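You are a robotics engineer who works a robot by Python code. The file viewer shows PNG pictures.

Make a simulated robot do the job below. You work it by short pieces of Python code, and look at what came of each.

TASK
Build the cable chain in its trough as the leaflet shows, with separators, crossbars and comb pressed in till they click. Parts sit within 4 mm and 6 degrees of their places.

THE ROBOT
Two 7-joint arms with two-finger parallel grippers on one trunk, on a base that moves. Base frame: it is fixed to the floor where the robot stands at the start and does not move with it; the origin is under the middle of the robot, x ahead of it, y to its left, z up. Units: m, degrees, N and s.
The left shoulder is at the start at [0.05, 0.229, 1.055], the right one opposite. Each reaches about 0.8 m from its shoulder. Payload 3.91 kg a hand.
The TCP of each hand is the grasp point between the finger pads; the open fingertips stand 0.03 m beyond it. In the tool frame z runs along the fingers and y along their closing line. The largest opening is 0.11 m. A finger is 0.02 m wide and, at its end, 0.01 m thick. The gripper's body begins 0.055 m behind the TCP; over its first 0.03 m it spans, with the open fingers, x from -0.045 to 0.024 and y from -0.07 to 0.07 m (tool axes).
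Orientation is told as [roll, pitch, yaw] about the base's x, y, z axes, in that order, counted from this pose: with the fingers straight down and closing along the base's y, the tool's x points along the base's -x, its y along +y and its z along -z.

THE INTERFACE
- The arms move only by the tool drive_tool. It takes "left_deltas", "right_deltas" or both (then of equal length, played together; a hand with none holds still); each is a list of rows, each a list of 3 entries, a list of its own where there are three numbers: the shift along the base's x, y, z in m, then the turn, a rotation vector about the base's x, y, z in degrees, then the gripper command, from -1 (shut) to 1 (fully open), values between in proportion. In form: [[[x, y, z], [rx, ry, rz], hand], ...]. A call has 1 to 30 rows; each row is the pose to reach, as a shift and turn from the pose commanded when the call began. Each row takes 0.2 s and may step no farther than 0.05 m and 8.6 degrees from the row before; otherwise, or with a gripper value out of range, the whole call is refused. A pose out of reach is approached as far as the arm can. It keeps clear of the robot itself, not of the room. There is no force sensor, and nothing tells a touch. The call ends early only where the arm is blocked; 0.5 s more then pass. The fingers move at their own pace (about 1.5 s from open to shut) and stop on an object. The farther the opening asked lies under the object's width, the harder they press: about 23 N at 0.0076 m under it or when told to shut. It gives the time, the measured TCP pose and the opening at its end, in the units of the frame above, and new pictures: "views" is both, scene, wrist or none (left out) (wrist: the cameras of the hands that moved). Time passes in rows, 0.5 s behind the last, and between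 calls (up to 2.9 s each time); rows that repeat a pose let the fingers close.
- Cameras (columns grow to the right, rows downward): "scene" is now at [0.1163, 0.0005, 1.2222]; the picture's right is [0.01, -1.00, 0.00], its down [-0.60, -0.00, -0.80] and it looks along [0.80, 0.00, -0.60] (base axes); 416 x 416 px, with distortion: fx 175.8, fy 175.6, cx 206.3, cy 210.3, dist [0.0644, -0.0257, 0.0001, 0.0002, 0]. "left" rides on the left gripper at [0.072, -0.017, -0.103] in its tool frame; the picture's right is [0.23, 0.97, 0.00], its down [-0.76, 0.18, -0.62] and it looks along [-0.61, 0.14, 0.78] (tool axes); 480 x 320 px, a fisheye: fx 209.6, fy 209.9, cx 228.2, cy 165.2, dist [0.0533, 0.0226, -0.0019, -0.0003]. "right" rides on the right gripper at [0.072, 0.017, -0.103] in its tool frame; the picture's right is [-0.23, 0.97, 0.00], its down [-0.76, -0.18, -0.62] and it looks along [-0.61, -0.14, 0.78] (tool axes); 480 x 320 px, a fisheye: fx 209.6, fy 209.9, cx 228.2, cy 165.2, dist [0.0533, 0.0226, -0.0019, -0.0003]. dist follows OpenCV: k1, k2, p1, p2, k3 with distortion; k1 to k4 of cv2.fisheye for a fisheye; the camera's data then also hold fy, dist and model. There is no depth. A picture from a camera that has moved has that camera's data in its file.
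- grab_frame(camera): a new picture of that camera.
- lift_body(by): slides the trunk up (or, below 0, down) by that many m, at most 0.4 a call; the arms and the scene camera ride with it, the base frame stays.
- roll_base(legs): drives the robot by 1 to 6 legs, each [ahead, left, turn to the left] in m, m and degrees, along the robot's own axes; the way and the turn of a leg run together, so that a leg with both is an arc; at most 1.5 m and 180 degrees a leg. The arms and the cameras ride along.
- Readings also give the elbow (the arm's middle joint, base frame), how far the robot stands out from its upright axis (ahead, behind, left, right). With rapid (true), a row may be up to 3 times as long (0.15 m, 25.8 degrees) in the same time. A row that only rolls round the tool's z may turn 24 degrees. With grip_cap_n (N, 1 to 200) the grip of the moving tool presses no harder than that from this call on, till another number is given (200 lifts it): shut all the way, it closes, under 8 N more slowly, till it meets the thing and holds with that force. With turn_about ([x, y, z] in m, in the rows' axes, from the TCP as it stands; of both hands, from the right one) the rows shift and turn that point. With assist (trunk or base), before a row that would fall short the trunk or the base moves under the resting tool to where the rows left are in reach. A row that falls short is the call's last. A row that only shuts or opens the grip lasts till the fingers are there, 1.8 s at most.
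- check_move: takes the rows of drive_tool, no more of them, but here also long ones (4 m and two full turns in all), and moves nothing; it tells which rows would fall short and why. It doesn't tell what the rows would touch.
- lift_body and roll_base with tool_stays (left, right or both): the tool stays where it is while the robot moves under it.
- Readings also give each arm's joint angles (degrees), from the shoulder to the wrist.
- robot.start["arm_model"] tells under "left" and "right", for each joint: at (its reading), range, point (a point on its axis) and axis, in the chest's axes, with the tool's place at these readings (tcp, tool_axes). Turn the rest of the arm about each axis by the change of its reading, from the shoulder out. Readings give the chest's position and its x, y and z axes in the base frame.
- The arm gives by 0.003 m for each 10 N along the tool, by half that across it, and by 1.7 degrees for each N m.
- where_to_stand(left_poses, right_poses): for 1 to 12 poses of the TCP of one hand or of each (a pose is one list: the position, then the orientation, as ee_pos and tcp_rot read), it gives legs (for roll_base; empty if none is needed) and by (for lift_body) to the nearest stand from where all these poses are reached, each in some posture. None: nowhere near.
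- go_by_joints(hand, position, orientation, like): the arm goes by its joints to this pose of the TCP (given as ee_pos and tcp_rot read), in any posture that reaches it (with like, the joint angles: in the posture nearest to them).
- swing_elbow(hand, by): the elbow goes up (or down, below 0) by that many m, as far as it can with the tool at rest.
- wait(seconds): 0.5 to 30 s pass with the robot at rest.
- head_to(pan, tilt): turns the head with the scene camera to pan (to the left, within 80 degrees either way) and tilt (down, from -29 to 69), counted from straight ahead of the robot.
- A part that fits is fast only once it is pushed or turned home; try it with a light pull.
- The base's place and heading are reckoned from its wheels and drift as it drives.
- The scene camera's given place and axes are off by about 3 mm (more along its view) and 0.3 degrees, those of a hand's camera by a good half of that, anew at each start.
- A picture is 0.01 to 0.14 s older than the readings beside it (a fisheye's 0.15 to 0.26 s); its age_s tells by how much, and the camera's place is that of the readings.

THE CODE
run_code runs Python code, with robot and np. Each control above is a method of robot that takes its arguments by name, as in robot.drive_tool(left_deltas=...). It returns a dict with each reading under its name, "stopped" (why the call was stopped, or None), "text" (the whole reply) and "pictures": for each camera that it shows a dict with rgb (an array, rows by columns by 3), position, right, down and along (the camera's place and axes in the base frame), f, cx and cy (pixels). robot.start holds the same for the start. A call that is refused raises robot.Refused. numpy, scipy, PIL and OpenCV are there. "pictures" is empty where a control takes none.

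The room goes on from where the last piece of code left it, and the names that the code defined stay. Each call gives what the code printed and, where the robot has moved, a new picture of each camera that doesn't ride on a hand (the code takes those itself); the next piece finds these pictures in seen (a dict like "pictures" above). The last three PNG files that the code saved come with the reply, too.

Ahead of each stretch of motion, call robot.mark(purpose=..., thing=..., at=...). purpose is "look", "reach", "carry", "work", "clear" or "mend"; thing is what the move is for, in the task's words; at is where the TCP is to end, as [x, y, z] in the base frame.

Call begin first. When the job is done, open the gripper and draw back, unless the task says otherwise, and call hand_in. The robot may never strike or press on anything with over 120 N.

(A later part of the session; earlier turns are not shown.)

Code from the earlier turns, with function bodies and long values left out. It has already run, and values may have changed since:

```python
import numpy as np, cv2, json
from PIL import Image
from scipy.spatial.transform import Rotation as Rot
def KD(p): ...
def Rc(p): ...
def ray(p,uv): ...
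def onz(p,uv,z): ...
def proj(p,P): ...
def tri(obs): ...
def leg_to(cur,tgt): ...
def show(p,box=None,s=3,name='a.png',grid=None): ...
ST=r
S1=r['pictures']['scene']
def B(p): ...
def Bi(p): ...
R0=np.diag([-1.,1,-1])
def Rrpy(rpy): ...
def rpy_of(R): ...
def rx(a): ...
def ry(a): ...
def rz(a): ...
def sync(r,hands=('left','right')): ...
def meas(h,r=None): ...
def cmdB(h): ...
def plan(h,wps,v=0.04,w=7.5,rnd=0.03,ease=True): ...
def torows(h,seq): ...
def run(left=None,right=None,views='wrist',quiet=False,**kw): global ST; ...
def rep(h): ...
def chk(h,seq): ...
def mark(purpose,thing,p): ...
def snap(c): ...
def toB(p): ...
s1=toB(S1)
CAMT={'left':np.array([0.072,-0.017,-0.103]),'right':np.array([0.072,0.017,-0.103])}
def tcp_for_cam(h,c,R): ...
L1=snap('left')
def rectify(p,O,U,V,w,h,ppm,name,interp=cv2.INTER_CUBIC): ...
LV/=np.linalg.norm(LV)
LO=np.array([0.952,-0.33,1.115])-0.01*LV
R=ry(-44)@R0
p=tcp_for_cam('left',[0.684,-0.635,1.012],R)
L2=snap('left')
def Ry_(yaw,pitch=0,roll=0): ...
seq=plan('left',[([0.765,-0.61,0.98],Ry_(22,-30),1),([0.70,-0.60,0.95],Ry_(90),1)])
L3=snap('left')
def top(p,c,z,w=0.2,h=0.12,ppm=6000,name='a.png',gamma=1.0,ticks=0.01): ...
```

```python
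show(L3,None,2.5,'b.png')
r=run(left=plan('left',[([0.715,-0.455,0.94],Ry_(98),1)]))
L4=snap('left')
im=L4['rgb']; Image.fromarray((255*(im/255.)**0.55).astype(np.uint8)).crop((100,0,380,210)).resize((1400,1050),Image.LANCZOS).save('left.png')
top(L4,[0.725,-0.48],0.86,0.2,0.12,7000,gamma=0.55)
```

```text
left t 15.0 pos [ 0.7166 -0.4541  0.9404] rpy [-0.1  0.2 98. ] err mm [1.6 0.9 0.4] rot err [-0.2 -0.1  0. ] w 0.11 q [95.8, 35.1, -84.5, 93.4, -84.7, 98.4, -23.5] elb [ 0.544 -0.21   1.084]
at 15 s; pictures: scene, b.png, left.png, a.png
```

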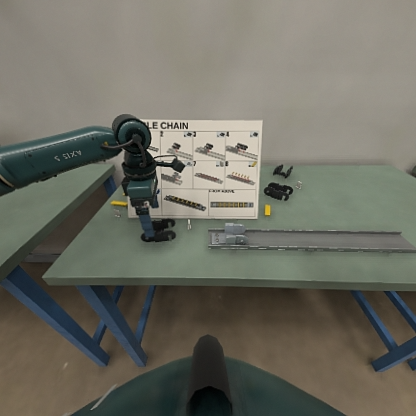

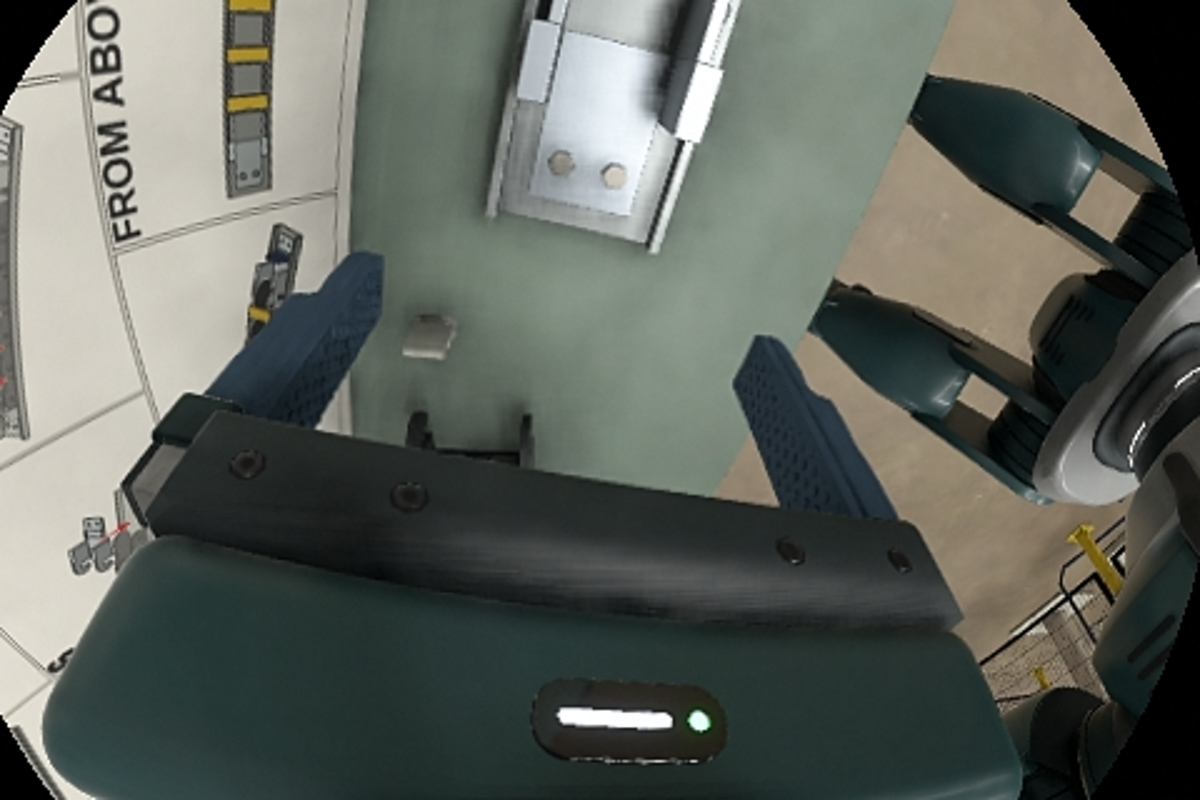

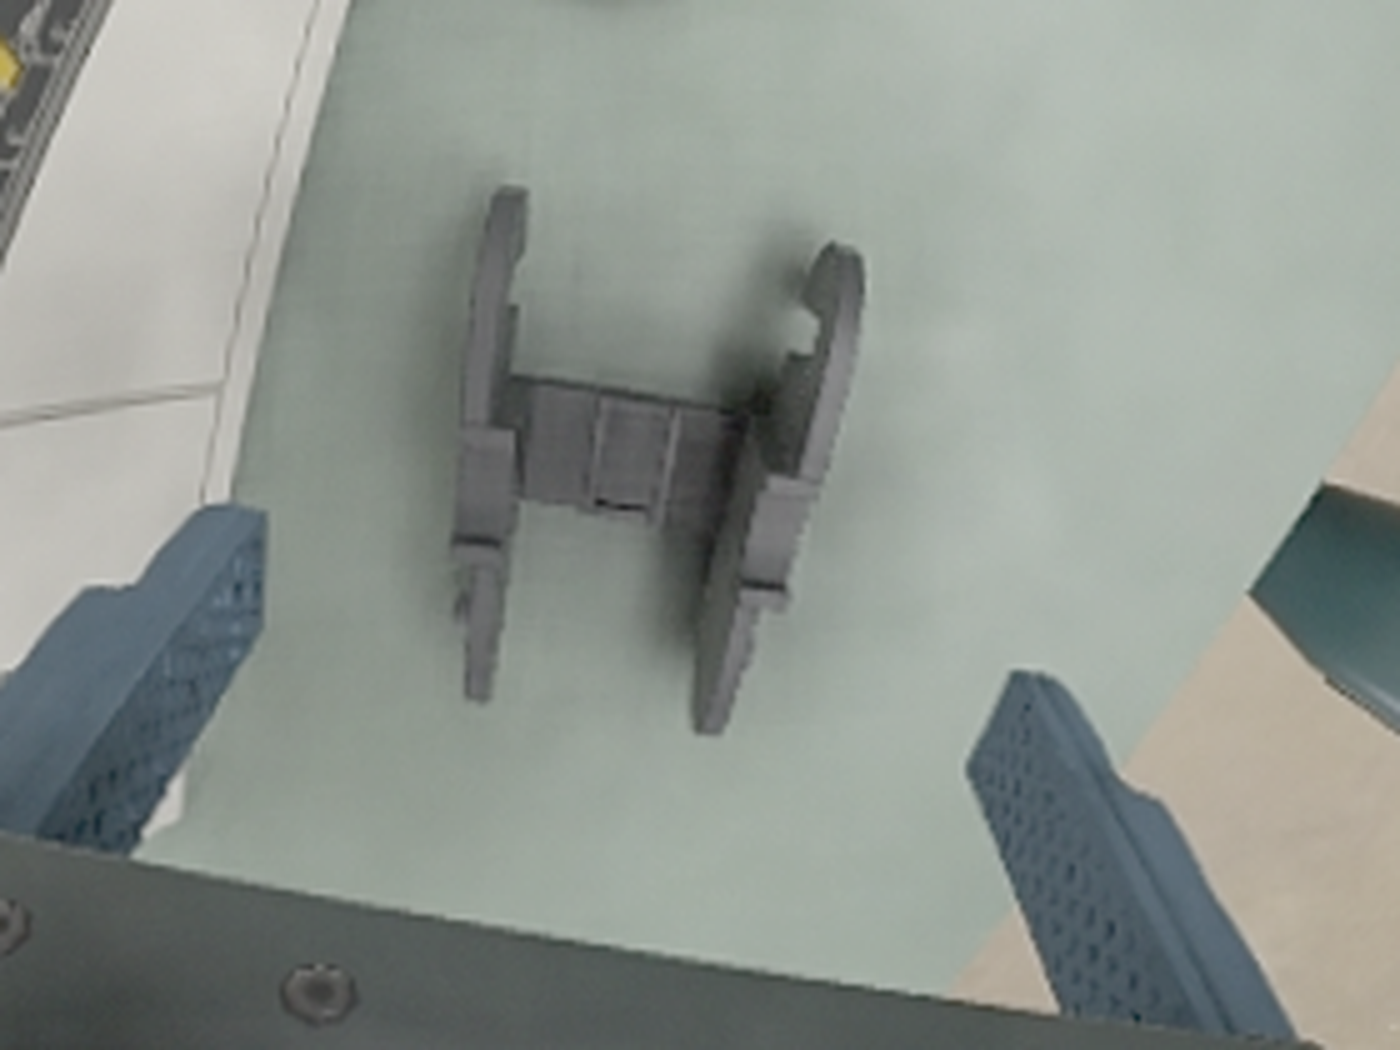

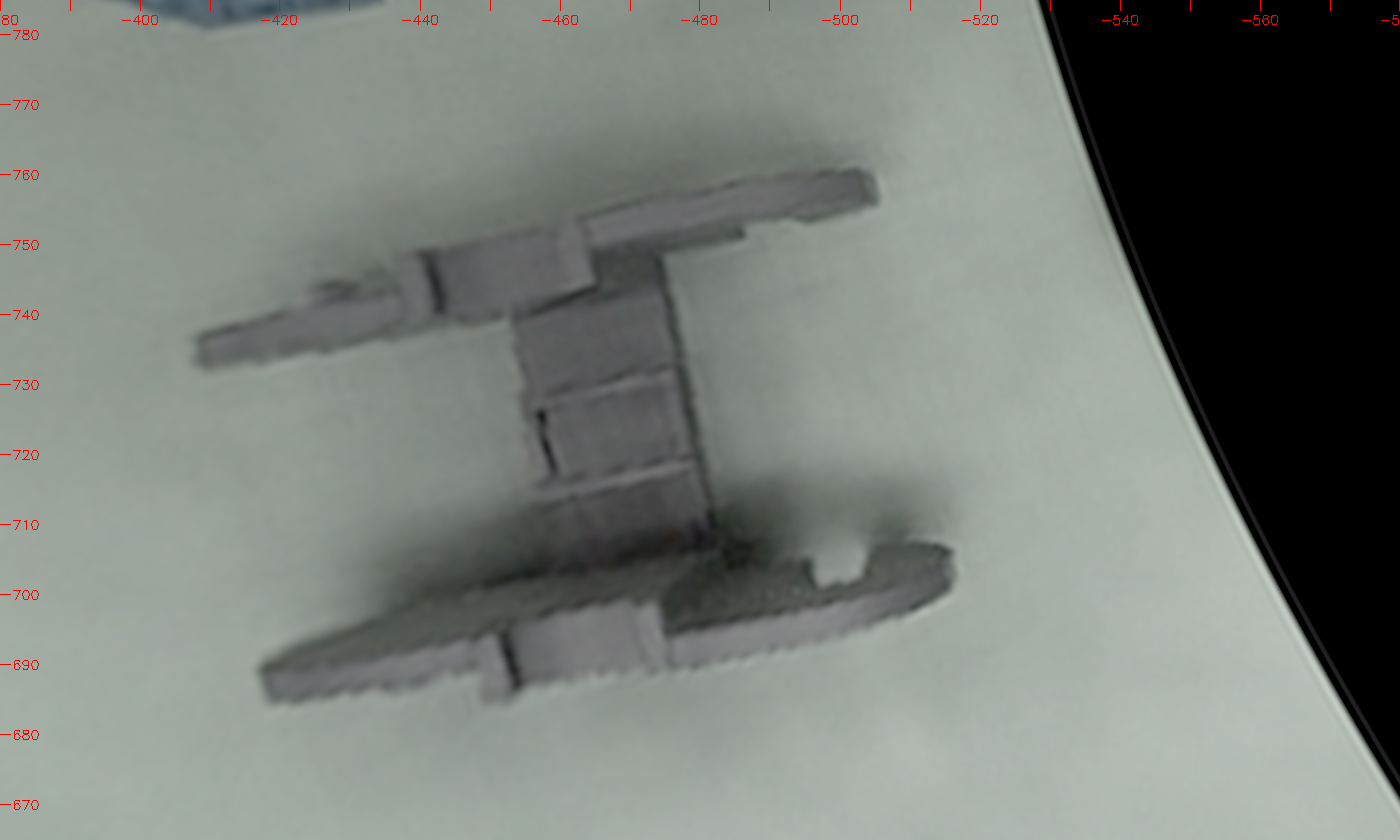

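```python
def snapN(c,n=6):
    ps=[snap(c) for i in range(n)]; p=dict(ps[-1]); p['f32']=np.mean([q['rgb'].astype(np.float32) for q in ps],axis=0); p['rgb']=np.clip(p['f32']+.5,0,255).astype(np.uint8)
    if c!='scene':
        p['tcp'],p['R']=meas(c); p['cmd']=cmdB(c); p['hand']=c; p['w']=ST[c+'_gripper_width']
    return p
L4=snapN('left')
r=run(left=plan('left',[([0.7215,-0.465,0.915],Ry_(100.9),0.6)]),views='none')
L5=snapN('left')
def zoom(p,box,s,name='a.png',gamma=1.0,pts=None,grid=10):
    im=p['f32'] if 'f32' in p else p['rgb'].astype(np.float32)
    im=255*(np.clip(im,0,255)/255.)**gamma
    x0,y0,x1,y1=box
    im=cv2.resize(im[y0:y1,x0:x1],None,fx=s,fy=s,interpolation=cv2.INTER_CUBIC); im=np.clip(im,0,255).astype(np.uint8).copy()
    if grid:
        for x in range(int(np.ceil(x0/grid))*grid,x1,grid):
            X=int((x-x0+.5)*s); cv2.line(im,(X,0),(X,8),(255,0,0),1); cv2.putText(im,str(x),(X-12,20),0,0.4,(255,0,0),1)
        for y in range(int(np.ceil(y0/grid))*grid,y1,grid):
            Y=int((y-y0+.5)*s); cv2.line(im,(0,Y),(8,Y),(255,0,0),1); cv2.putText(im,str(y),(10,Y+4),0,0.4,(255,0,0),1)
    if pts is not None:
        for u,v in pts: cv2.circle(im,(int(round(((u-x0+.5)*s-.5)*16)),int(round(((v-y0+.5)*s-.5)*16))),16,(255,0,255),-1,cv2.LINE_AA,4)
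    if name: Image.fromarray(im).save(name)
    return im
zoom(L5,(150,20,310,180),8,'b.png',0.55)
zoom(L4,(150,20,310,180),8,'c.png',0.55)
top(L5,[0.722,-0.465],0.878,0.13,0.09,10000,gamma=0.55)
print(L4['position'],L5['position'],L3['position'])
```

```text
left t 15.9 pos [ 0.7233 -0.465   0.9138] rpy [ -0.1   0.2 100.6] err mm [ 1.8  0.  -1.2] rot err [-0.2 -0.1 -0.3] w 0.0878 q [93.4, 33.4, -85.8, 92.0, -87.0, 95.7, -21.0] elb [ 0.549 -0.216  1.073]
[ 0.7431 -0.5246  1.0434] [ 0.7524 -0.5339  1.0178] [ 0.7166 -0.6728  1.0532]
at 16 s; pictures: scene, b.png, c.png, a.png
```

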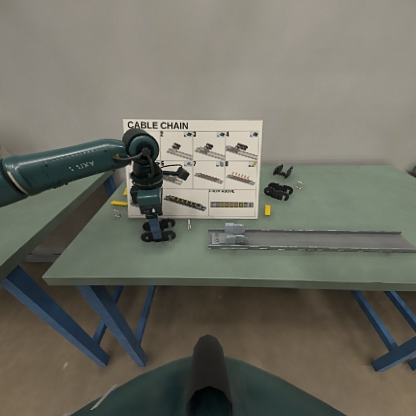

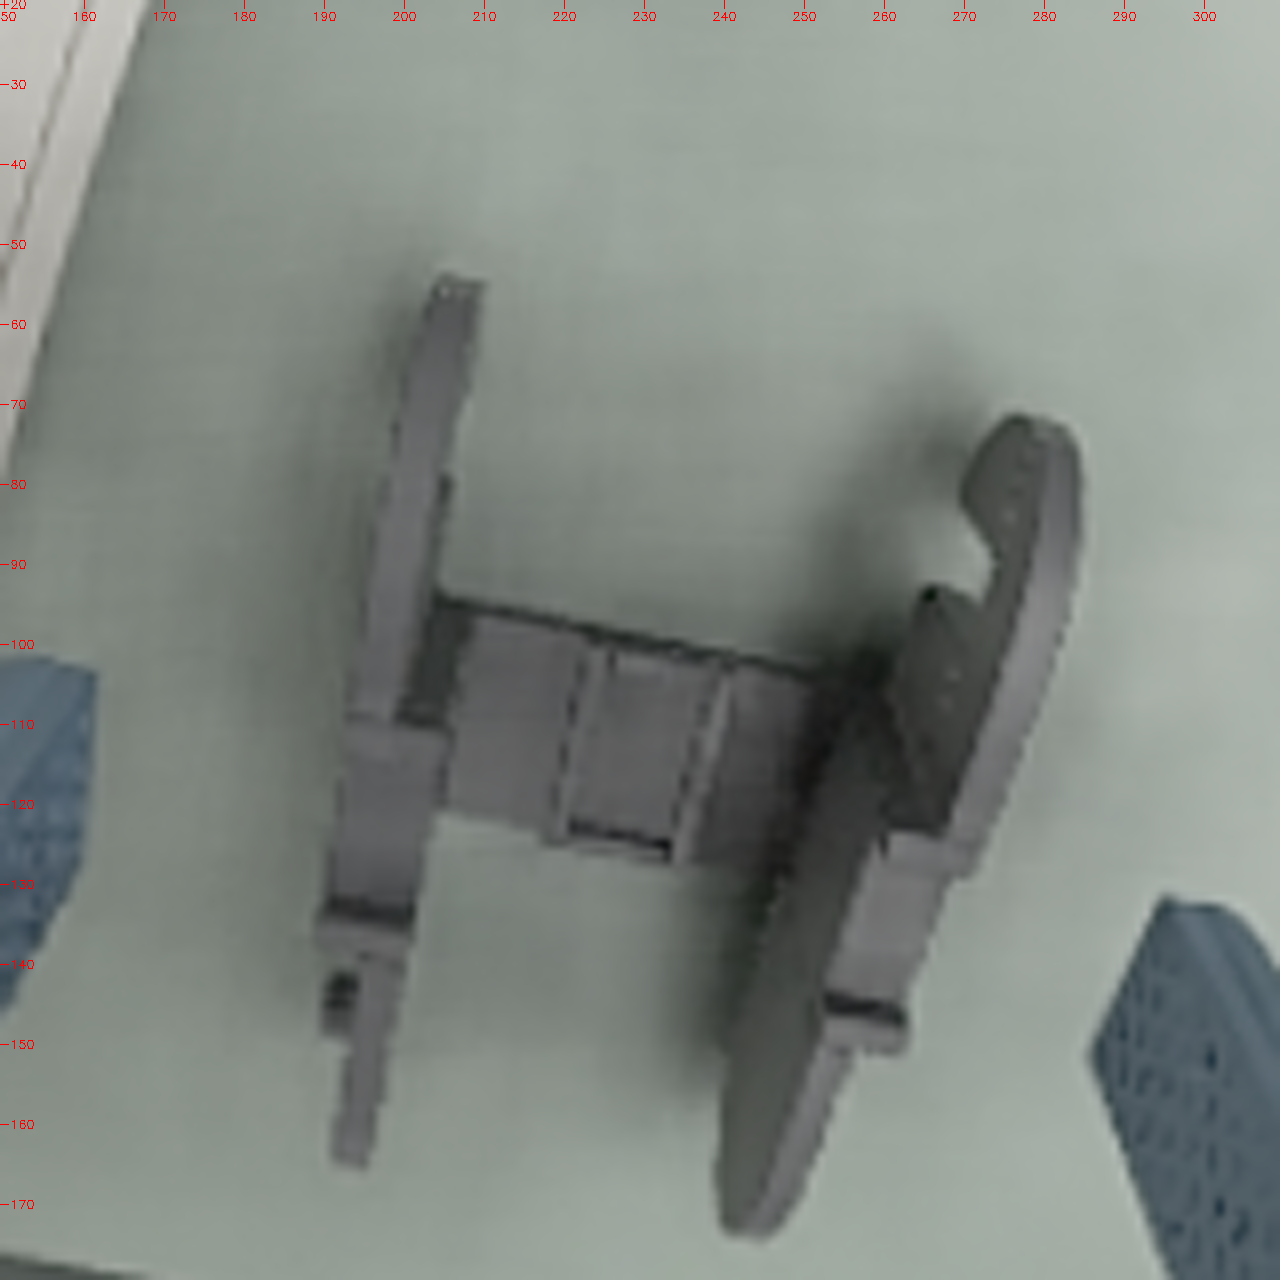

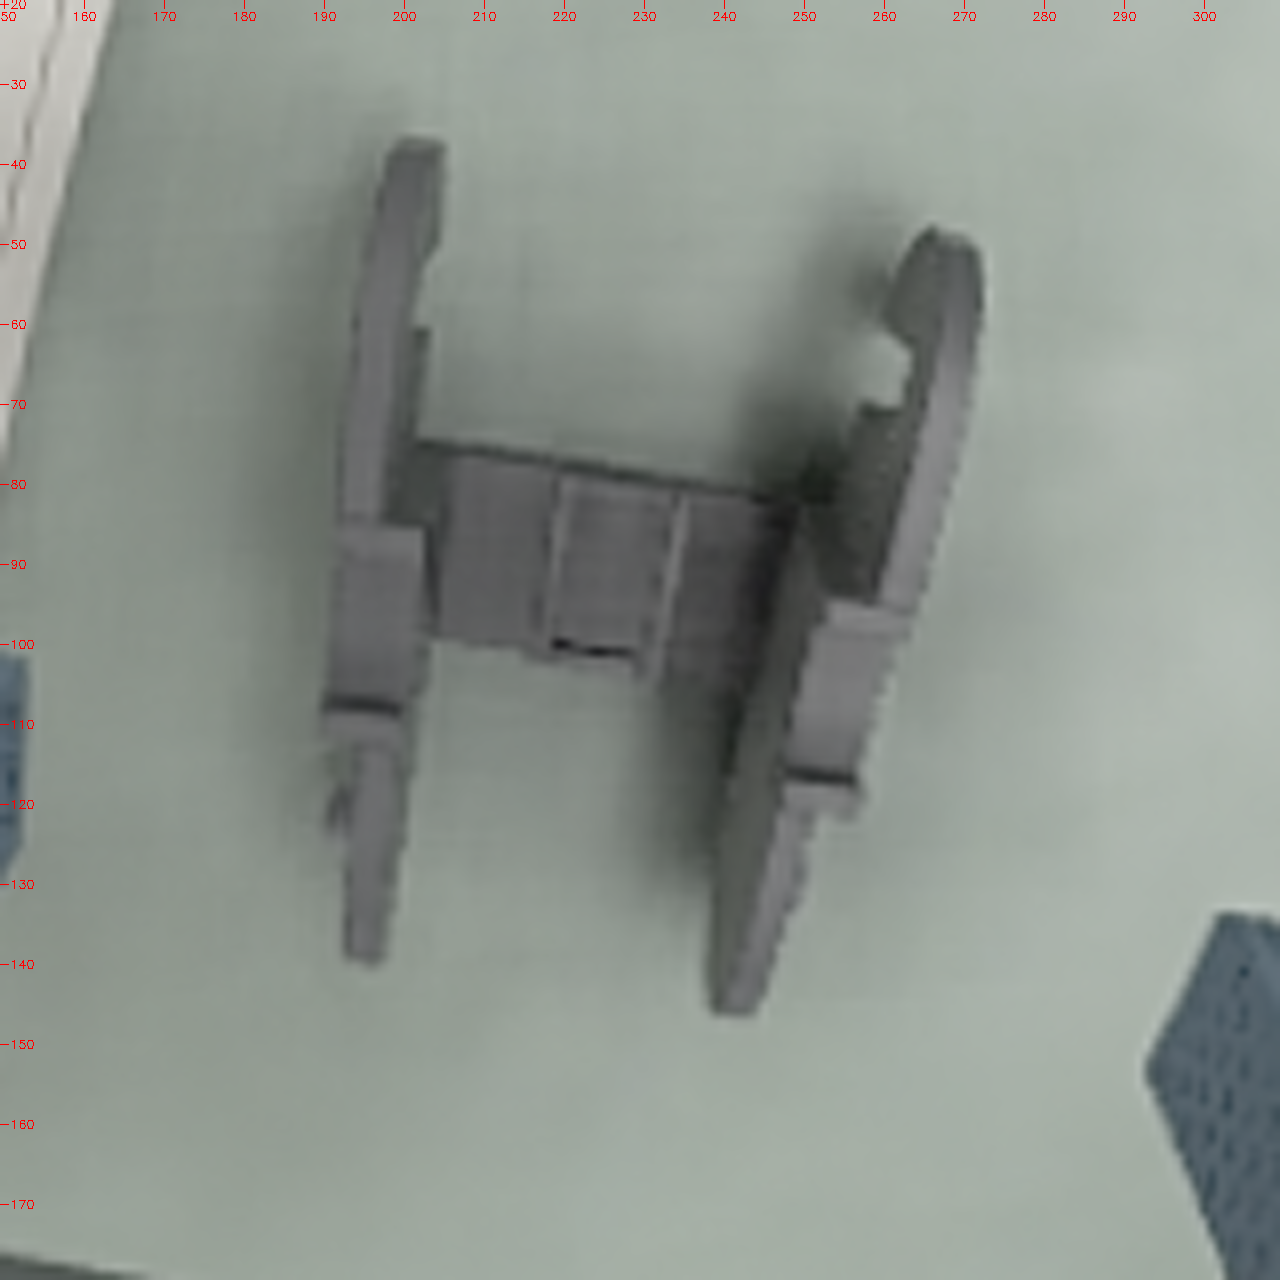

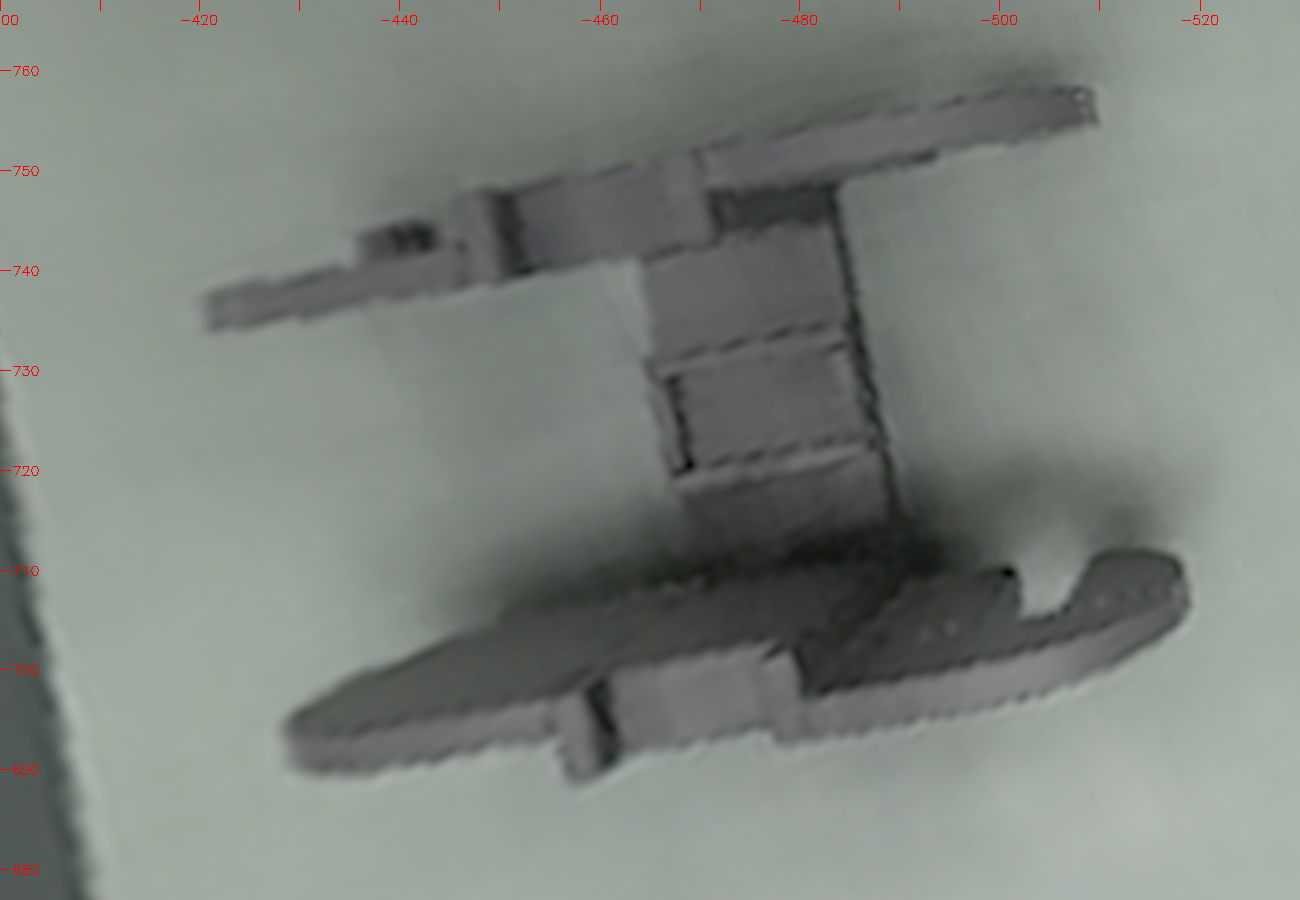

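```python
def Z(u,v,box=(150,20),s=8): return np.array([u/s+box[0]-.5,v/s+box[1]-.5])
F={'floorbot':((438,594),(415,440)),'farblock':((447,732),(422,527)),'nearblock':((888,835),(828,601)),'nearpinside':((903,1052),(858,820)),'farpinside':((316,945),(322,737)),'slot':((925,585),(860,407)),'floorpin':((440,812),(432,635))}
for k,(a,b) in F.items(): print(k,tri([(L5,Z(*a)),(L4,Z(*b))]))
zoom(L3,(150,110,230,195),14,'a.png',0.55)
sc=snapN('scene',8)
zoom(sc,(130,205,270,260),10,'b.png',0.7)
zoom(S1,(130,205,270,260),10,'c.png',0.7)
print(sc['position'],s1['position'])
```

```text
floorbot (array([ 0.7483, -0.4704,  0.8433]), [array([-1.1,  0.3]), array([ 1. , -0.3])])
farblock (array([ 0.744 , -0.4724,  0.8808]), [array([-1.1,  0.2]), array([ 0.9, -0.2])])
nearblock (array([ 0.7048, -0.4809,  0.8851]), [array([-0.7,  0.3]), array([ 0.6, -0.3])])
nearpinside (array([ 0.6902, -0.4583,  0.8804]), [array([-0.8,  0.3]), array([ 0.7, -0.3])])
farpinside (array([ 0.7474, -0.4452,  0.8776]), [array([-0.3,  0. ]), array([ 0.3, -0. ])])
slot (array([ 0.7027, -0.4944,  0.8506]), [array([-0.9,  0.4]), array([ 0.8, -0.4])])
floorpin (array([ 0.7391, -0.4504,  0.8518]), [array([-0.5,  0.1]), array([ 0.5, -0.1])])
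[ 0.3492 -0.6039  1.2223] [ 0.3489 -0.6035  1.2222]
at 16 s; pictures: a.png, b.png, c.png
```

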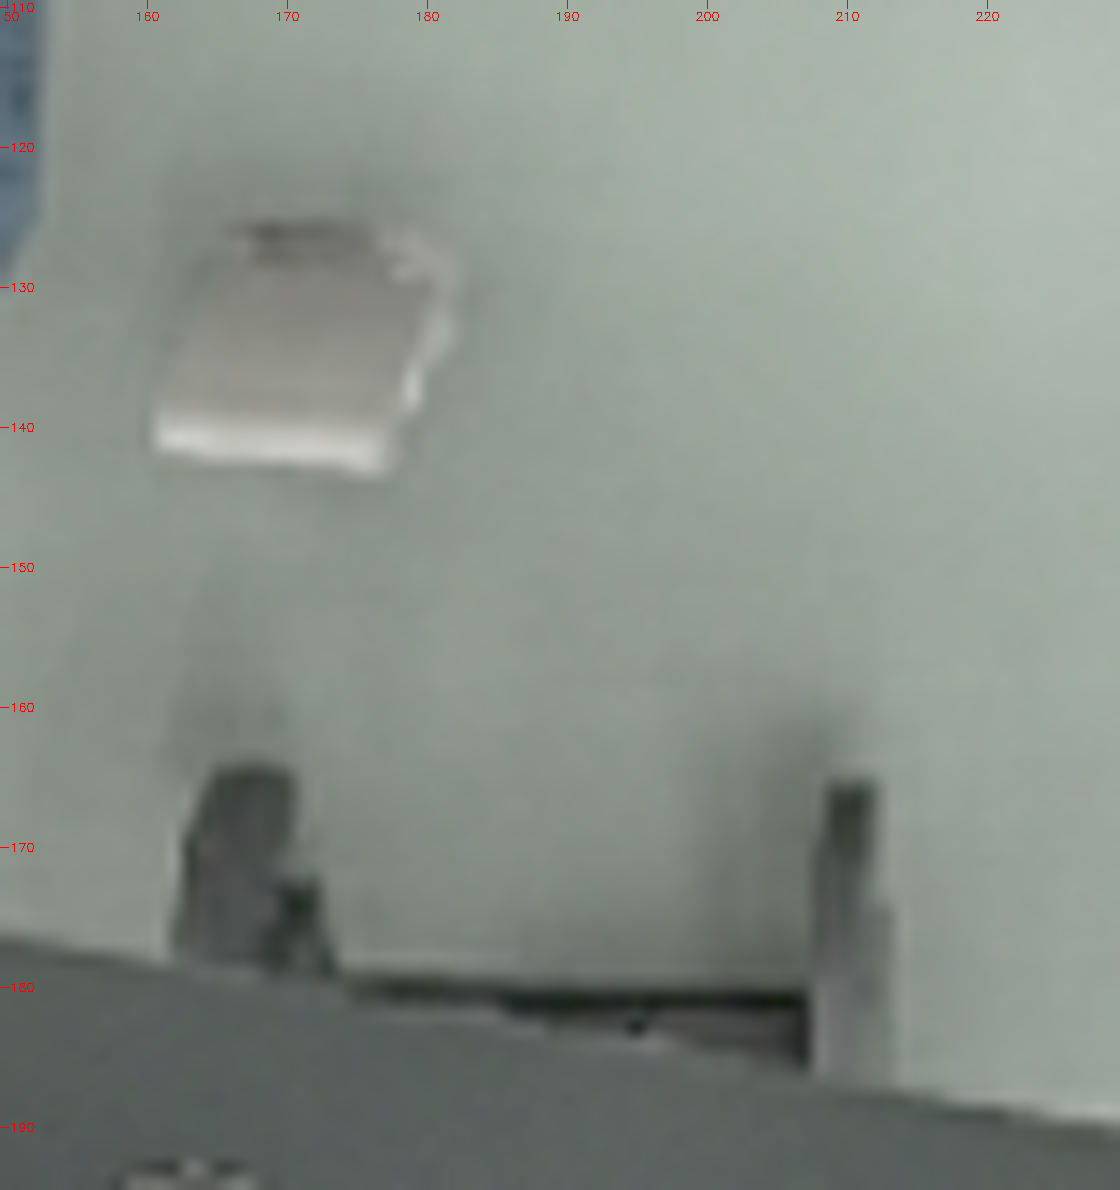

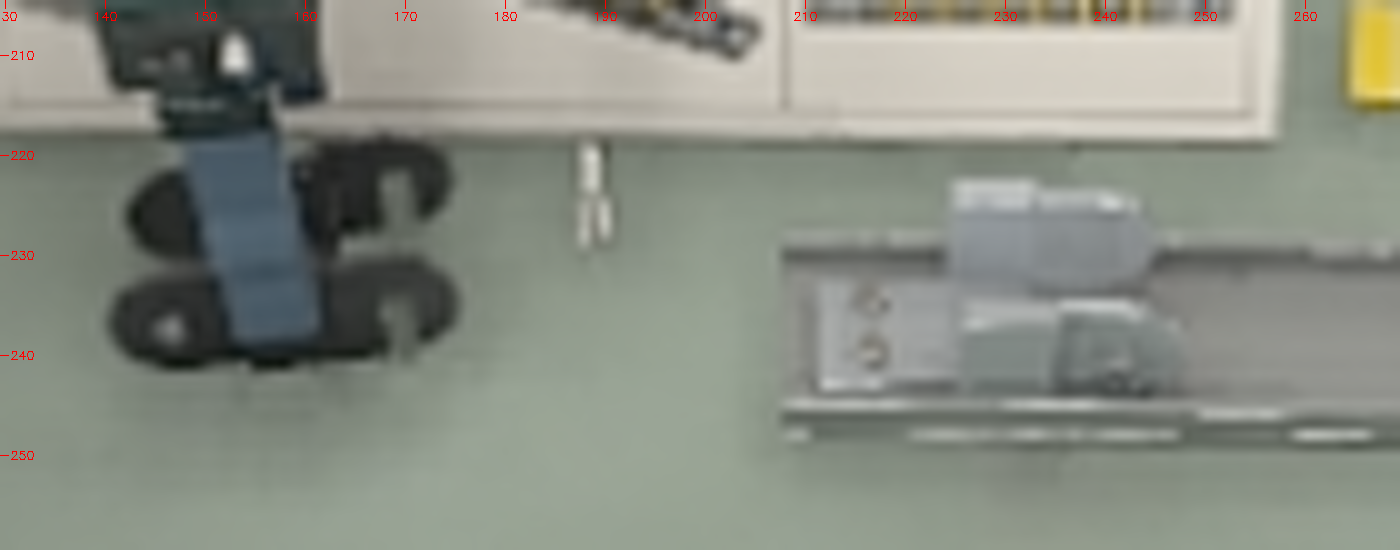

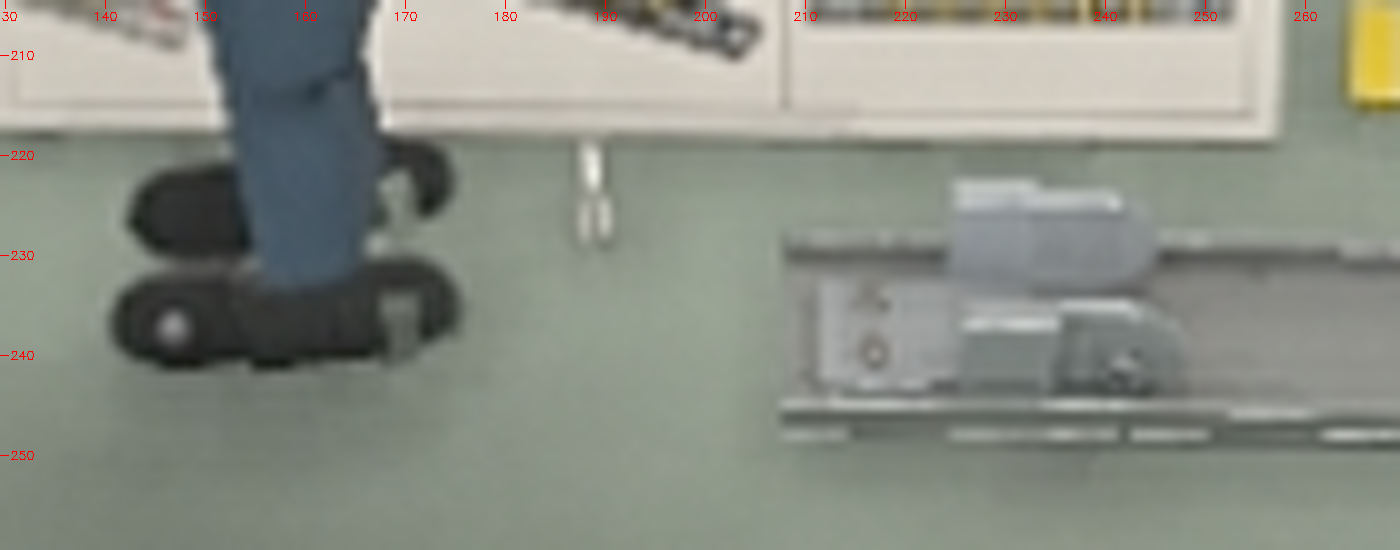

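```python
from scipy.optimize import least_squares
from scipy.ndimage import map_coordinates, gaussian_filter
d=ray(L3,[Z(345,968,(150,110),14),Z(808,990,(150,110),14)]); nrm=np.cross(d[0],d[1])
for p,uv in [(L5,Z(460,597)),(L5,Z(800,662)),(L4,Z(440,443)),(L4,Z(770,492))]:
    dd=ray(p,uv)[0]; t=(L3['position']-p['position'])@nrm/(dd@nrm); print(p['position']+t*dd)
# ---- generic prism models: prism = (polygon in the two other axes, axis, lo, hi)
def prism(poly,ax,lo,hi,smooth=()): return dict(poly=np.array(poly,float),ax=ax,lo=min(lo,hi),hi=max(lo,hi),smooth=set(smooth))
def box(u0,u1,v0,v1,w0,w1): return prism([[u0,w0],[u1,w0],[u1,w1],[u0,w1]],1,v0,v1)
OTH={0:(1,2),1:(0,2),2:(0,1)}
def lift(pr,xy,t):
    xy=np.atleast_2d(xy); P=np.zeros((len(xy),3)); a,b=OTH[pr['ax']]; P[:,a]=xy[:,0];P[:,b]=xy[:,1];P[:,pr['ax']]=t; return P
def inpoly(poly,q):
    x,y=q[:,0][:,None],q[:,1][:,None]; a=poly;b=np.roll(poly,-1,0)
    c=((a[:,1]>y)!=(b[:,1]>y))&(x<(b[:,0]-a[:,0])*(y-a[:,1])/(b[:,1]-a[:,1]+1e-15)+a[:,0])
    return c.sum(1)%2==1
def cast(model,o,D):
    """nearest hit of rays o+t D: t, normal"""
    N=len(D); T=np.full(N,np.inf); NR=np.zeros((N,3)); ID=np.full(N,-1)
    for k,pr in enumerate(model):
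        ax=pr['ax'];ab=list(OTH[ax]);poly=pr['poly']
        lo=np.zeros(3);hi=np.zeros(3);lo[ab]=poly.min(0);hi[ab]=poly.max(0);lo[ax]=pr['lo'];hi[ax]=pr['hi']
        with np.errstate(all='ignore'):
            t1=(lo-o)/D;t2=(hi-o)/D
        ii=np.nonzero(np.minimum(t1,t2).max(1)<=np.minimum(np.maximum(t1,t2).min(1),T)+1e-9)[0]
        if not len(ii): continue
        d=D[ii];Tt=T[ii].copy();Nn=NR[ii].copy()
        for c,sg in((pr['lo'],-1),(pr['hi'],1)):
            with np.errstate(all='ignore'): t=(c-o[ax])/d[:,ax]
            m=(t>0)&(t<Tt)&inpoly(poly,o[ab]+t[:,None]*d[:,ab]); Tt[m]=t[m]; n=np.zeros(3);n[ax]=sg;Nn[m]=n
        for a,b in zip(poly,np.roll(poly,-1,0)):
            e=b-a;n2=np.array([e[1],-e[0]])/(np.linalg.norm(e)+1e-15)
            with np.errstate(all='ignore'): t=((a-o[ab])@n2)/(d[:,ab]@n2)
            s=((o[ab]+t[:,None]*d[:,ab]-a)@e)/(e@e+1e-20); h=o[ax]+t*d[:,ax]
            m=(t>0)&(t<Tt)&(s>=0)&(s<=1)&(h>=pr['lo'])&(h<=pr['hi']); Tt[m]=t[m]; n=np.zeros(3);n[ab]=n2;Nn[m]=n
        ch=Tt<T[ii]; ID[ii[ch]]=k; T[ii]=Tt;NR[ii]=Nn
    NR[(NR*D).sum(1)>0]*=-1
    return T,NR,ID
def edges(model):
    A=[];Bq=[]
    for pr in model:
        poly=pr['poly'];nx=np.roll(poly,-1,0)
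        for t in (pr['lo'],pr['hi']): A.append(lift(pr,poly,t));Bq.append(lift(pr,nx,t))
        A.append(lift(pr,poly,pr['lo']));Bq.append(lift(pr,poly,pr['hi']))
    return np.vstack(A),np.vstack(Bq)
def samples(model,step=0.0015):
    A,Bq=edges(model);L=np.linalg.norm(Bq-A,axis=1);I=[];S=[]
    for i,l in enumerate(L):
        n=max(1,int(round(l/step))); I+=[i]*n; S+=list((np.arange(n)+.5)/n)
    return np.array(I),np.array(S)
def spts(model,I,S):
    A,Bq=edges(model);e=Bq[I]-A[I]; return A[I]+S[:,None]*e,e/(np.linalg.norm(e,axis=1)[:,None]+1e-12)
def visible(model,p,R,t,P,E):
    """0 hidden or no edge, 1 inner crease/step, 2 outline"""
    o=(p['position']-t)@R; d=P-o;L=np.linalg.norm(d,axis=1);d/=L[:,None]
    s=np.cross(d,E);sn=np.linalg.norm(s,axis=1);s/=sn[:,None]+1e-12
    res=[]
    for sg in(1,-1):
        dd=P+sg*2e-5*s-o;dd/=np.linalg.norm(dd,axis=1)[:,None];res.append(cast(model,o,dd))
    (T1,N1,_),(T2,N2,_)=res; Tm=np.minimum(T1,T2)
    vis=(np.abs(Tm-L)<6e-4)&(sn>0.2)
    out=vis&(np.isinf(T1)|np.isinf(T2))
    with np.errstate(all='ignore'): cre=vis&~out&(((N1*N2).sum(1)<0.8)|(np.abs(T1-T2)>0.002))
    return out*2+cre*1, np.where(np.isinf(T1),1,-1)[:,None]*s
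def arc(cu,cw,r,a0,a1,n): return [[cu+r*np.cos(a),cw+r*np.sin(a)] for a in np.radians(np.linspace(a0,a1,n))]
LP=dict(P=0.064,Re=0.015,wc=0.016,H=0.032,bu=0.012,nu=0.009,nd=0.004,vi=0.020,vm1=0.0243,vm2=0.025,vo=0.029,sw=0.0045,rp=0.004,fu=0.011,ft=0.003,pu=0.009,pv=0.0055,pw=0.0015,ph=0.002,st=0.004)
def link_model(q=None):
    q=q or LP; g=type('G',(),q); M=[]; h=g.P/2
    for s in(1,-1):
        M.append(prism([[-g.bu,0],[g.bu,0],[g.bu,g.H],[g.nu,g.H],[g.nu,g.H-g.nd],[-g.nu,g.H-g.nd],[-g.nu,g.H],[-g.bu,g.H]],1,s*g.vi,s*g.vo))
        a1=270-np.degrees(np.arcsin(g.sw/g.Re))
        M.append(prism([[-g.bu,g.wc-g.Re],[-g.bu,g.wc+g.Re]]+arc(-h,g.wc,g.Re,90,a1,13)+[[-h-g.sw,g.wc+g.st],[-h+g.sw,g.wc+g.st],[-h+g.sw,g.wc-g.Re]],1,s*g.vm2,s*g.vo))
        M.append(prism([[g.bu,g.wc+g.Re],[g.bu,g.wc-g.Re]]+arc(h,g.wc,g.Re,-90,90,13),1,s*g.vi,s*g.vm1))
        M.append(prism(arc(h,g.wc,g.rp,0,330,12),1,s*g.vm1,s*g.vo))
        M.append(box(-g.pu-g.pw,g.pu+g.pw,s*g.pv,s*(g.pv+g.pw),g.ft,g.ft+g.ph))
        M.append(box(s*g.pu,s*(g.pu+g.pw),-g.pv,g.pv,g.ft,g.ft+g.ph))
    M.append(box(-g.fu,g.fu,-g.vi,g.vi,0,g.ft))
    return M
def overlay(p,items,s=8,name='a.png',gamma=0.55,bx=None,pad=12):
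    pts=[]
    for model,R,t in items:
        I,S=samples(model,0.0008);P,E=spts(model,I,S);v,_=visible(model,p,R,t,P,E)
        pts.append(proj(p,P[v>0]@R.T+t))
    pts=np.vstack(pts)
    if bx is None:
        H,W=p['rgb'].shape[:2]
        bx=(max(0,int(pts[:,0].min())-pad),max(0,int(pts[:,1].min())-pad),min(W,int(pts[:,0].max())+pad),min(H,int(pts[:,1].max())+pad))
    if s is None: s=max(2,int(min(1300/(bx[2]-bx[0]),1000/(bx[3]-bx[1]),14)))
    return zoom(p,bx,s,name,gamma,pts)
Rl=rz(100.9);tl=np.array([0.7215,-0.465,0.848])
overlay(L5,[(link_model(),Rl,tl)],name='a.png');overlay(L4,[(link_model(),Rl,tl)],name='b.png');overlay(sc,[(link_model(),Rl,tl)],s=16,name='c.png');
```

```text
[ 0.7453 -0.4729  0.847 ]
[ 0.7098 -0.4814  0.8492]
[ 0.7462 -0.471   0.8451]
[ 0.708  -0.4798  0.8471]
at 16 s; pictures: a.png, b.png, c.png
```

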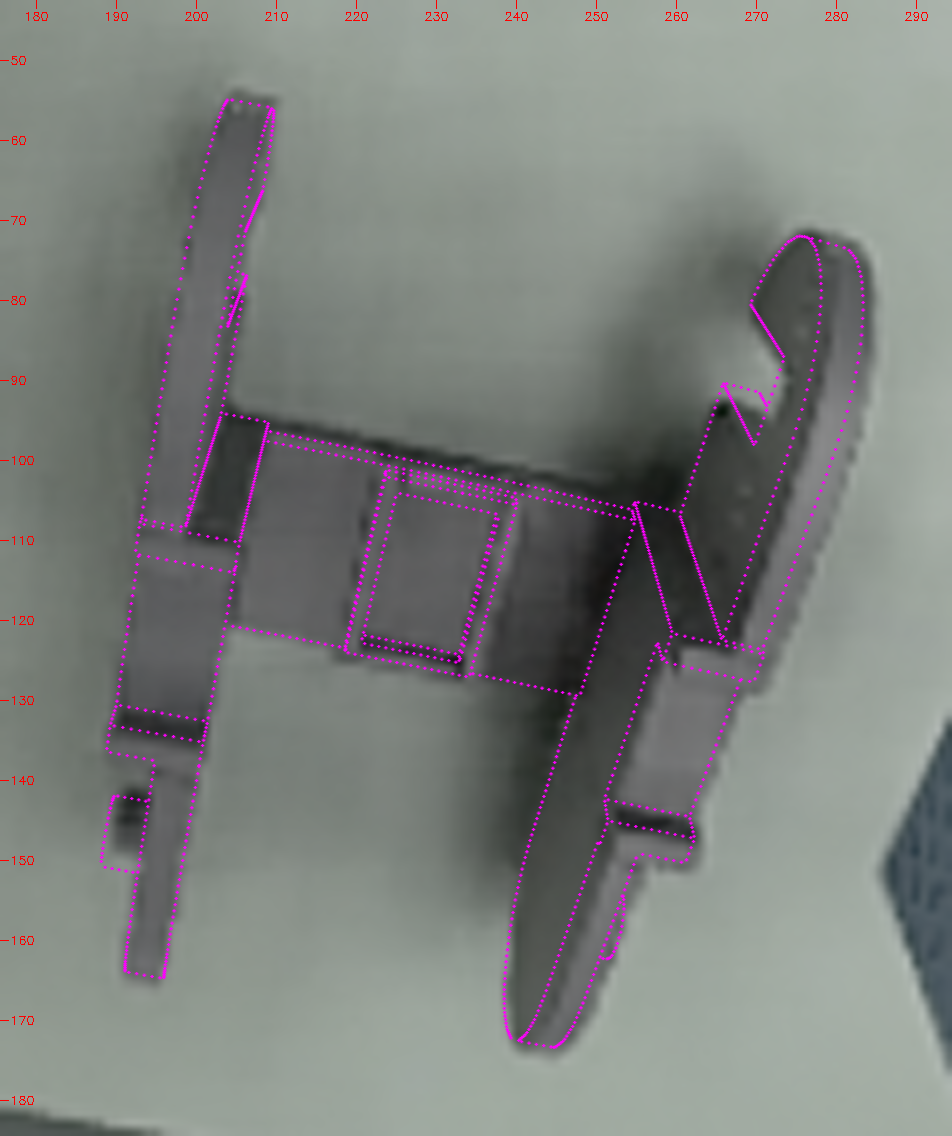

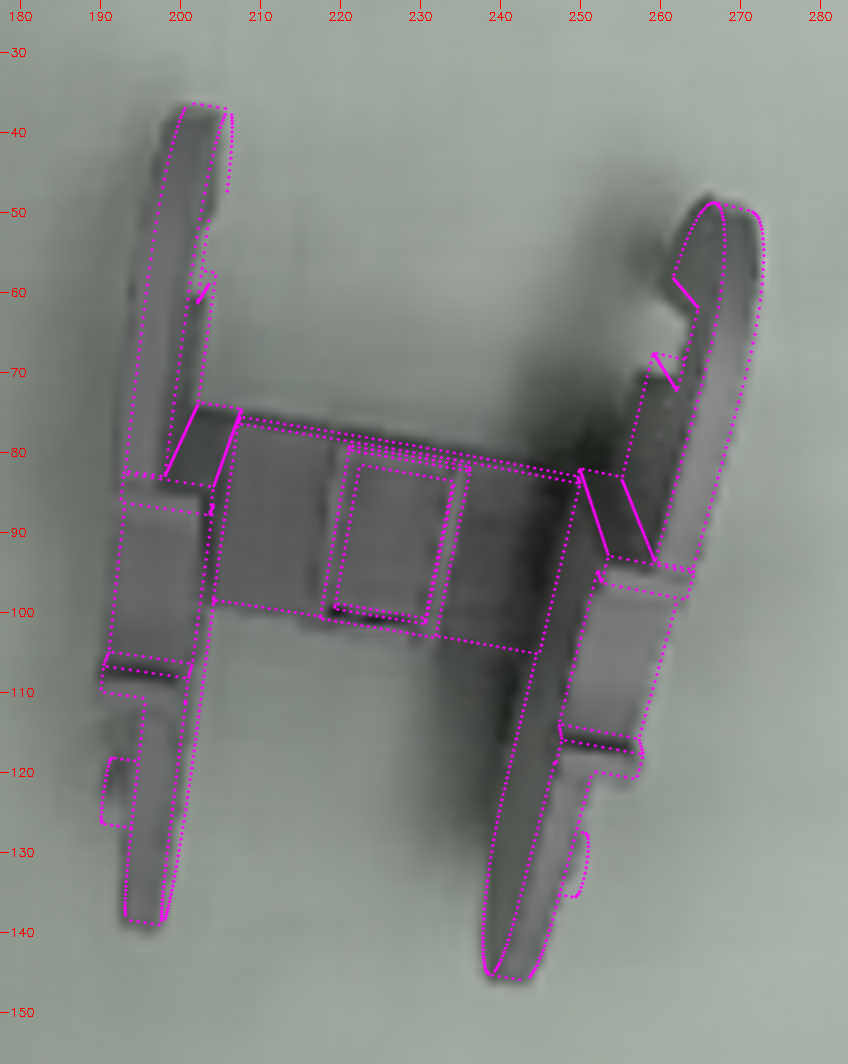

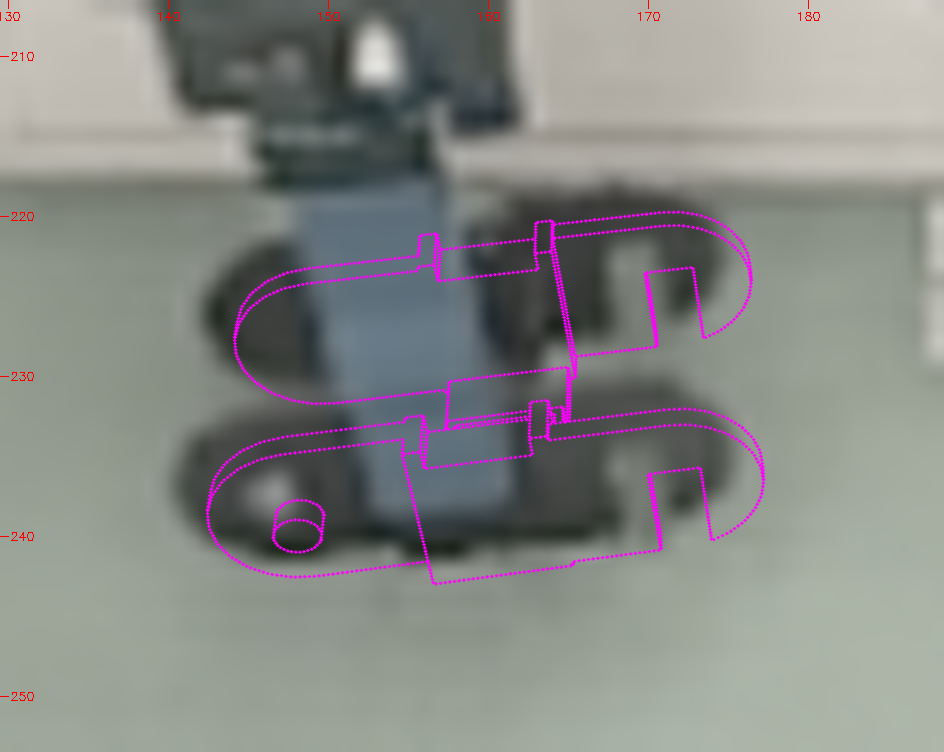

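```python
def gray(p,mode='lum'):
    im=p['f32'] if 'f32' in p else p['rgb'].astype(np.float32)
    if mode=='lum': return im.mean(2)
    if mode=='sqrt': return 16*np.sqrt(im.mean(2))
    if mode=='yel': return 255-np.clip(im[...,0]-im[...,2],-50,255)      # yellow reads dark
    if mode=='blue': return 128-(im[...,2]-im[...,0])*1.5
def find_edges(G,uv,nn,rad,sign,thr=3.):
    ts=np.arange(-rad-.5,rad+.51,0.25)
    Q=uv[:,None,:]+ts[None,:,None]*nn[:,None,:]
    tt=np.c_[-nn[:,1],nn[:,0]]
    pr=np.mean([map_coordinates(G,[Q[...,1]+k*tt[:,1:2],Q[...,0]+k*tt[:,0:1]],order=3,mode='nearest',prefilter=True) for k in(-.8,0,.8)],axis=0)
    g=(pr[:,4:]-pr[:,:-4]); tc=ts[2:-2]
    g=np.where(sign[:,None]==0,np.abs(g),g*sign[:,None])
    sc_=g*np.exp(-tc**2/(2*(rad*0.9)**2))
    lm=np.zeros_like(g,bool); lm[:,1:-1]=(g[:,1:-1]>=g[:,:-2])&(g[:,1:-1]>=g[:,2:])
    k=np.argmax(np.where(lm,sc_,-1e9),1); i=np.arange(len(k)); ok=lm[i,k]&(g[i,k]>thr); k=np.clip(k,1,len(tc)-2)
    a,b,c=g[i,k-1],g[i,k],g[i,k+1]; off=tc[k]+0.25*np.clip(0.5*(a-c)/(a-2*b+c-1e-9),-1,1)
    return off,ok,b
def fit(views,fn,x0,sig,rads=(3,2,1.5,1.2),mode='lum',dark=1,cre_w=0.5,occ=None,step=0.0012,verbose=True,sel=None,thr=3.):
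    """fn(x,i)->(model,R,t) for view i; sig: prior sigmas; occ(i)-> list of (model,R,t) that hide"""
    x=np.array(x0,float);sig=np.array(sig,float);x0=x.copy()
    Gs=[gray(p,mode) for p in views]
    for rad in rads:
        dat=[]
        for i,p in enumerate(views):
            m,R,t=fn(x,i);I,S=samples(m,step);P,E=spts(m,I,S);v,s=visible(m,p,R,t,P,E)
            W=P@R.T+t; k=(v==2)|((v==1)&(cre_w>0))
            if sel is not None: k&=sel(P,E,v,i)
            if occ:
                for mo,Ro,to in occ(i):
                    o=(p['position']-to)@Ro; d=(W-to)@Ro-o;L=np.linalg.norm(d,axis=1); T,_,_=cast(mo,o,d/L[:,None]); k&=T>L-3e-4
            uv=proj(p,W); H,Wd=Gs[i].shape; k&=(uv[:,0]>3)&(uv[:,0]<Wd-4)&(uv[:,1]>3)&(uv[:,1]<H-4)
            I,S,P,E,v,s,uv=I[k],S[k],P[k],E[k],v[k],s[k],uv[k]
            te=proj(p,(P+2e-4*E)@R.T+t)-uv; te/=np.linalg.norm(te,axis=1)[:,None]; nn=np.c_[-te[:,1],te[:,0]]
            so=proj(p,(P+2e-4*s)@R.T+t)-uv; nn*=np.sign((nn*so).sum(1))[:,None]
            off,ok,st=find_edges(Gs[i],uv,nn,rad,np.where(v==2,dark,0),thr)
            w=np.where(v==2,1,cre_w)*np.clip(st/(4*thr),0.3,1)
            dat.append((I[ok],S[ok],(uv+off[:,None]*nn)[ok],nn[ok],w[ok],len(ok)))
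        def res(z,raw=False):
            xx=x0+z*sig;out=[]
            for i,p in enumerate(views):
                m,R,t=fn(xx,i);I,S,q,nn,w,_=dat[i];P,_=spts(m,I,S)
                e=((proj(p,P@R.T+t)-q)*nn).sum(1)
                if raw: out.append(e);continue
                c=max(0.4,rad*0.3); out.append(w*np.sign(e)*c*np.sqrt(np.log1p((e/c)**2))/0.8)
            return out if raw else np.concatenate(out+[z])
        so=least_squares(res,(x-x0)/sig,method='lm',diff_step=None,x_scale=1.0,max_nfev=30*len(x)); x=x0+so.x*sig
    e=res(so.x,True)
    fit.sd=np.sqrt(np.diag(np.linalg.inv(so.jac.T@so.jac)))*sig
    fit.q=[(len(a),d[5],round(float(np.median(np.abs(a))),2),round(float((np.abs(a)<0.6).sum()/max(1,d[5])),2)) for a,d in zip(e,dat)]
    if verbose: print('fit (used, of, median px, good share)',fit.q)
    return x
names=['P','Re','wc','H','bu','nu','nd','vi','vm1','vm2','vo','sw','rp','fu','ft','pu','pv','pw','ph','st']
def fn(x,i):
    q=dict(zip(names,x[:20])); e=x[20+6*i:26+6*i]
    return link_model(q),Rot.from_rotvec(e[3:],degrees=True).as_matrix()@Rl,tl+e[:3]
x0=[LP[k] for k in names]+[0]*12
x=fit([L4,L5],fn,x0,[0.0015]*20+([0.002,0.002,0.001,0.3,0.3,1])*2,mode='sqrt')
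print({k:round(v*1000,2) for k,v in zip(names,x)});print(x[20:].reshape(2,6));print(fit.sd*1000)
overlay(L4,[fn(x,0)],name='b.png');overlay(L5,[fn(x,1)],name='a.png');
```

```text
fit (used, of, median px, good share) [(898, 1024, 0.23, 0.75), (910, 1015, 0.24, 0.78)]
{'P': np.float64(59.36), 'Re': np.float64(17.66), 'wc': np.float64(16.41), 'H': np.float64(31.41), 'bu': np.float64(10.58), 'nu': np.float64(10.17), 'nd': np.float64(3.31), 'vi': np.float64(20.35), 'vm1': np.float64(24.52), 'vm2': np.float64(25.14), 'vo': np.float64(29.48), 'sw': np.float64(4.88), 'rp': np.float64(2.55), 'fu': np.float64(12.16), 'ft': np.float64(1.77), 'pu': np.float64(9.84), 'pv': np.float64(6.37), 'pw': np.float64(1.0), 'ph': np.float64(1.02), 'st': np.float64(4.48)}
[[ 0.0006  0.0004 -0.0006  0.1594 -0.1134  0.4471]
 [-0.0002 -0.0006  0.0001  0.0242 -0.1506 -0.1765]]
[  0.3974   0.1984   0.5475   0.5708   0.1828   0.2397   0.5429   0.1261   0.1526   0.1397   0.1535   0.1428   0.4497   0.1925   0.7522   0.2824
   0.2105   0.3242   0.789    0.8237   0.1261   0.2933   0.7421 245.3475 184.1146  85.1702   0.1702   0.324    0.6542 246.4844 187.087  100.1898]
at 16 s; pictures: b.png, a.png
```

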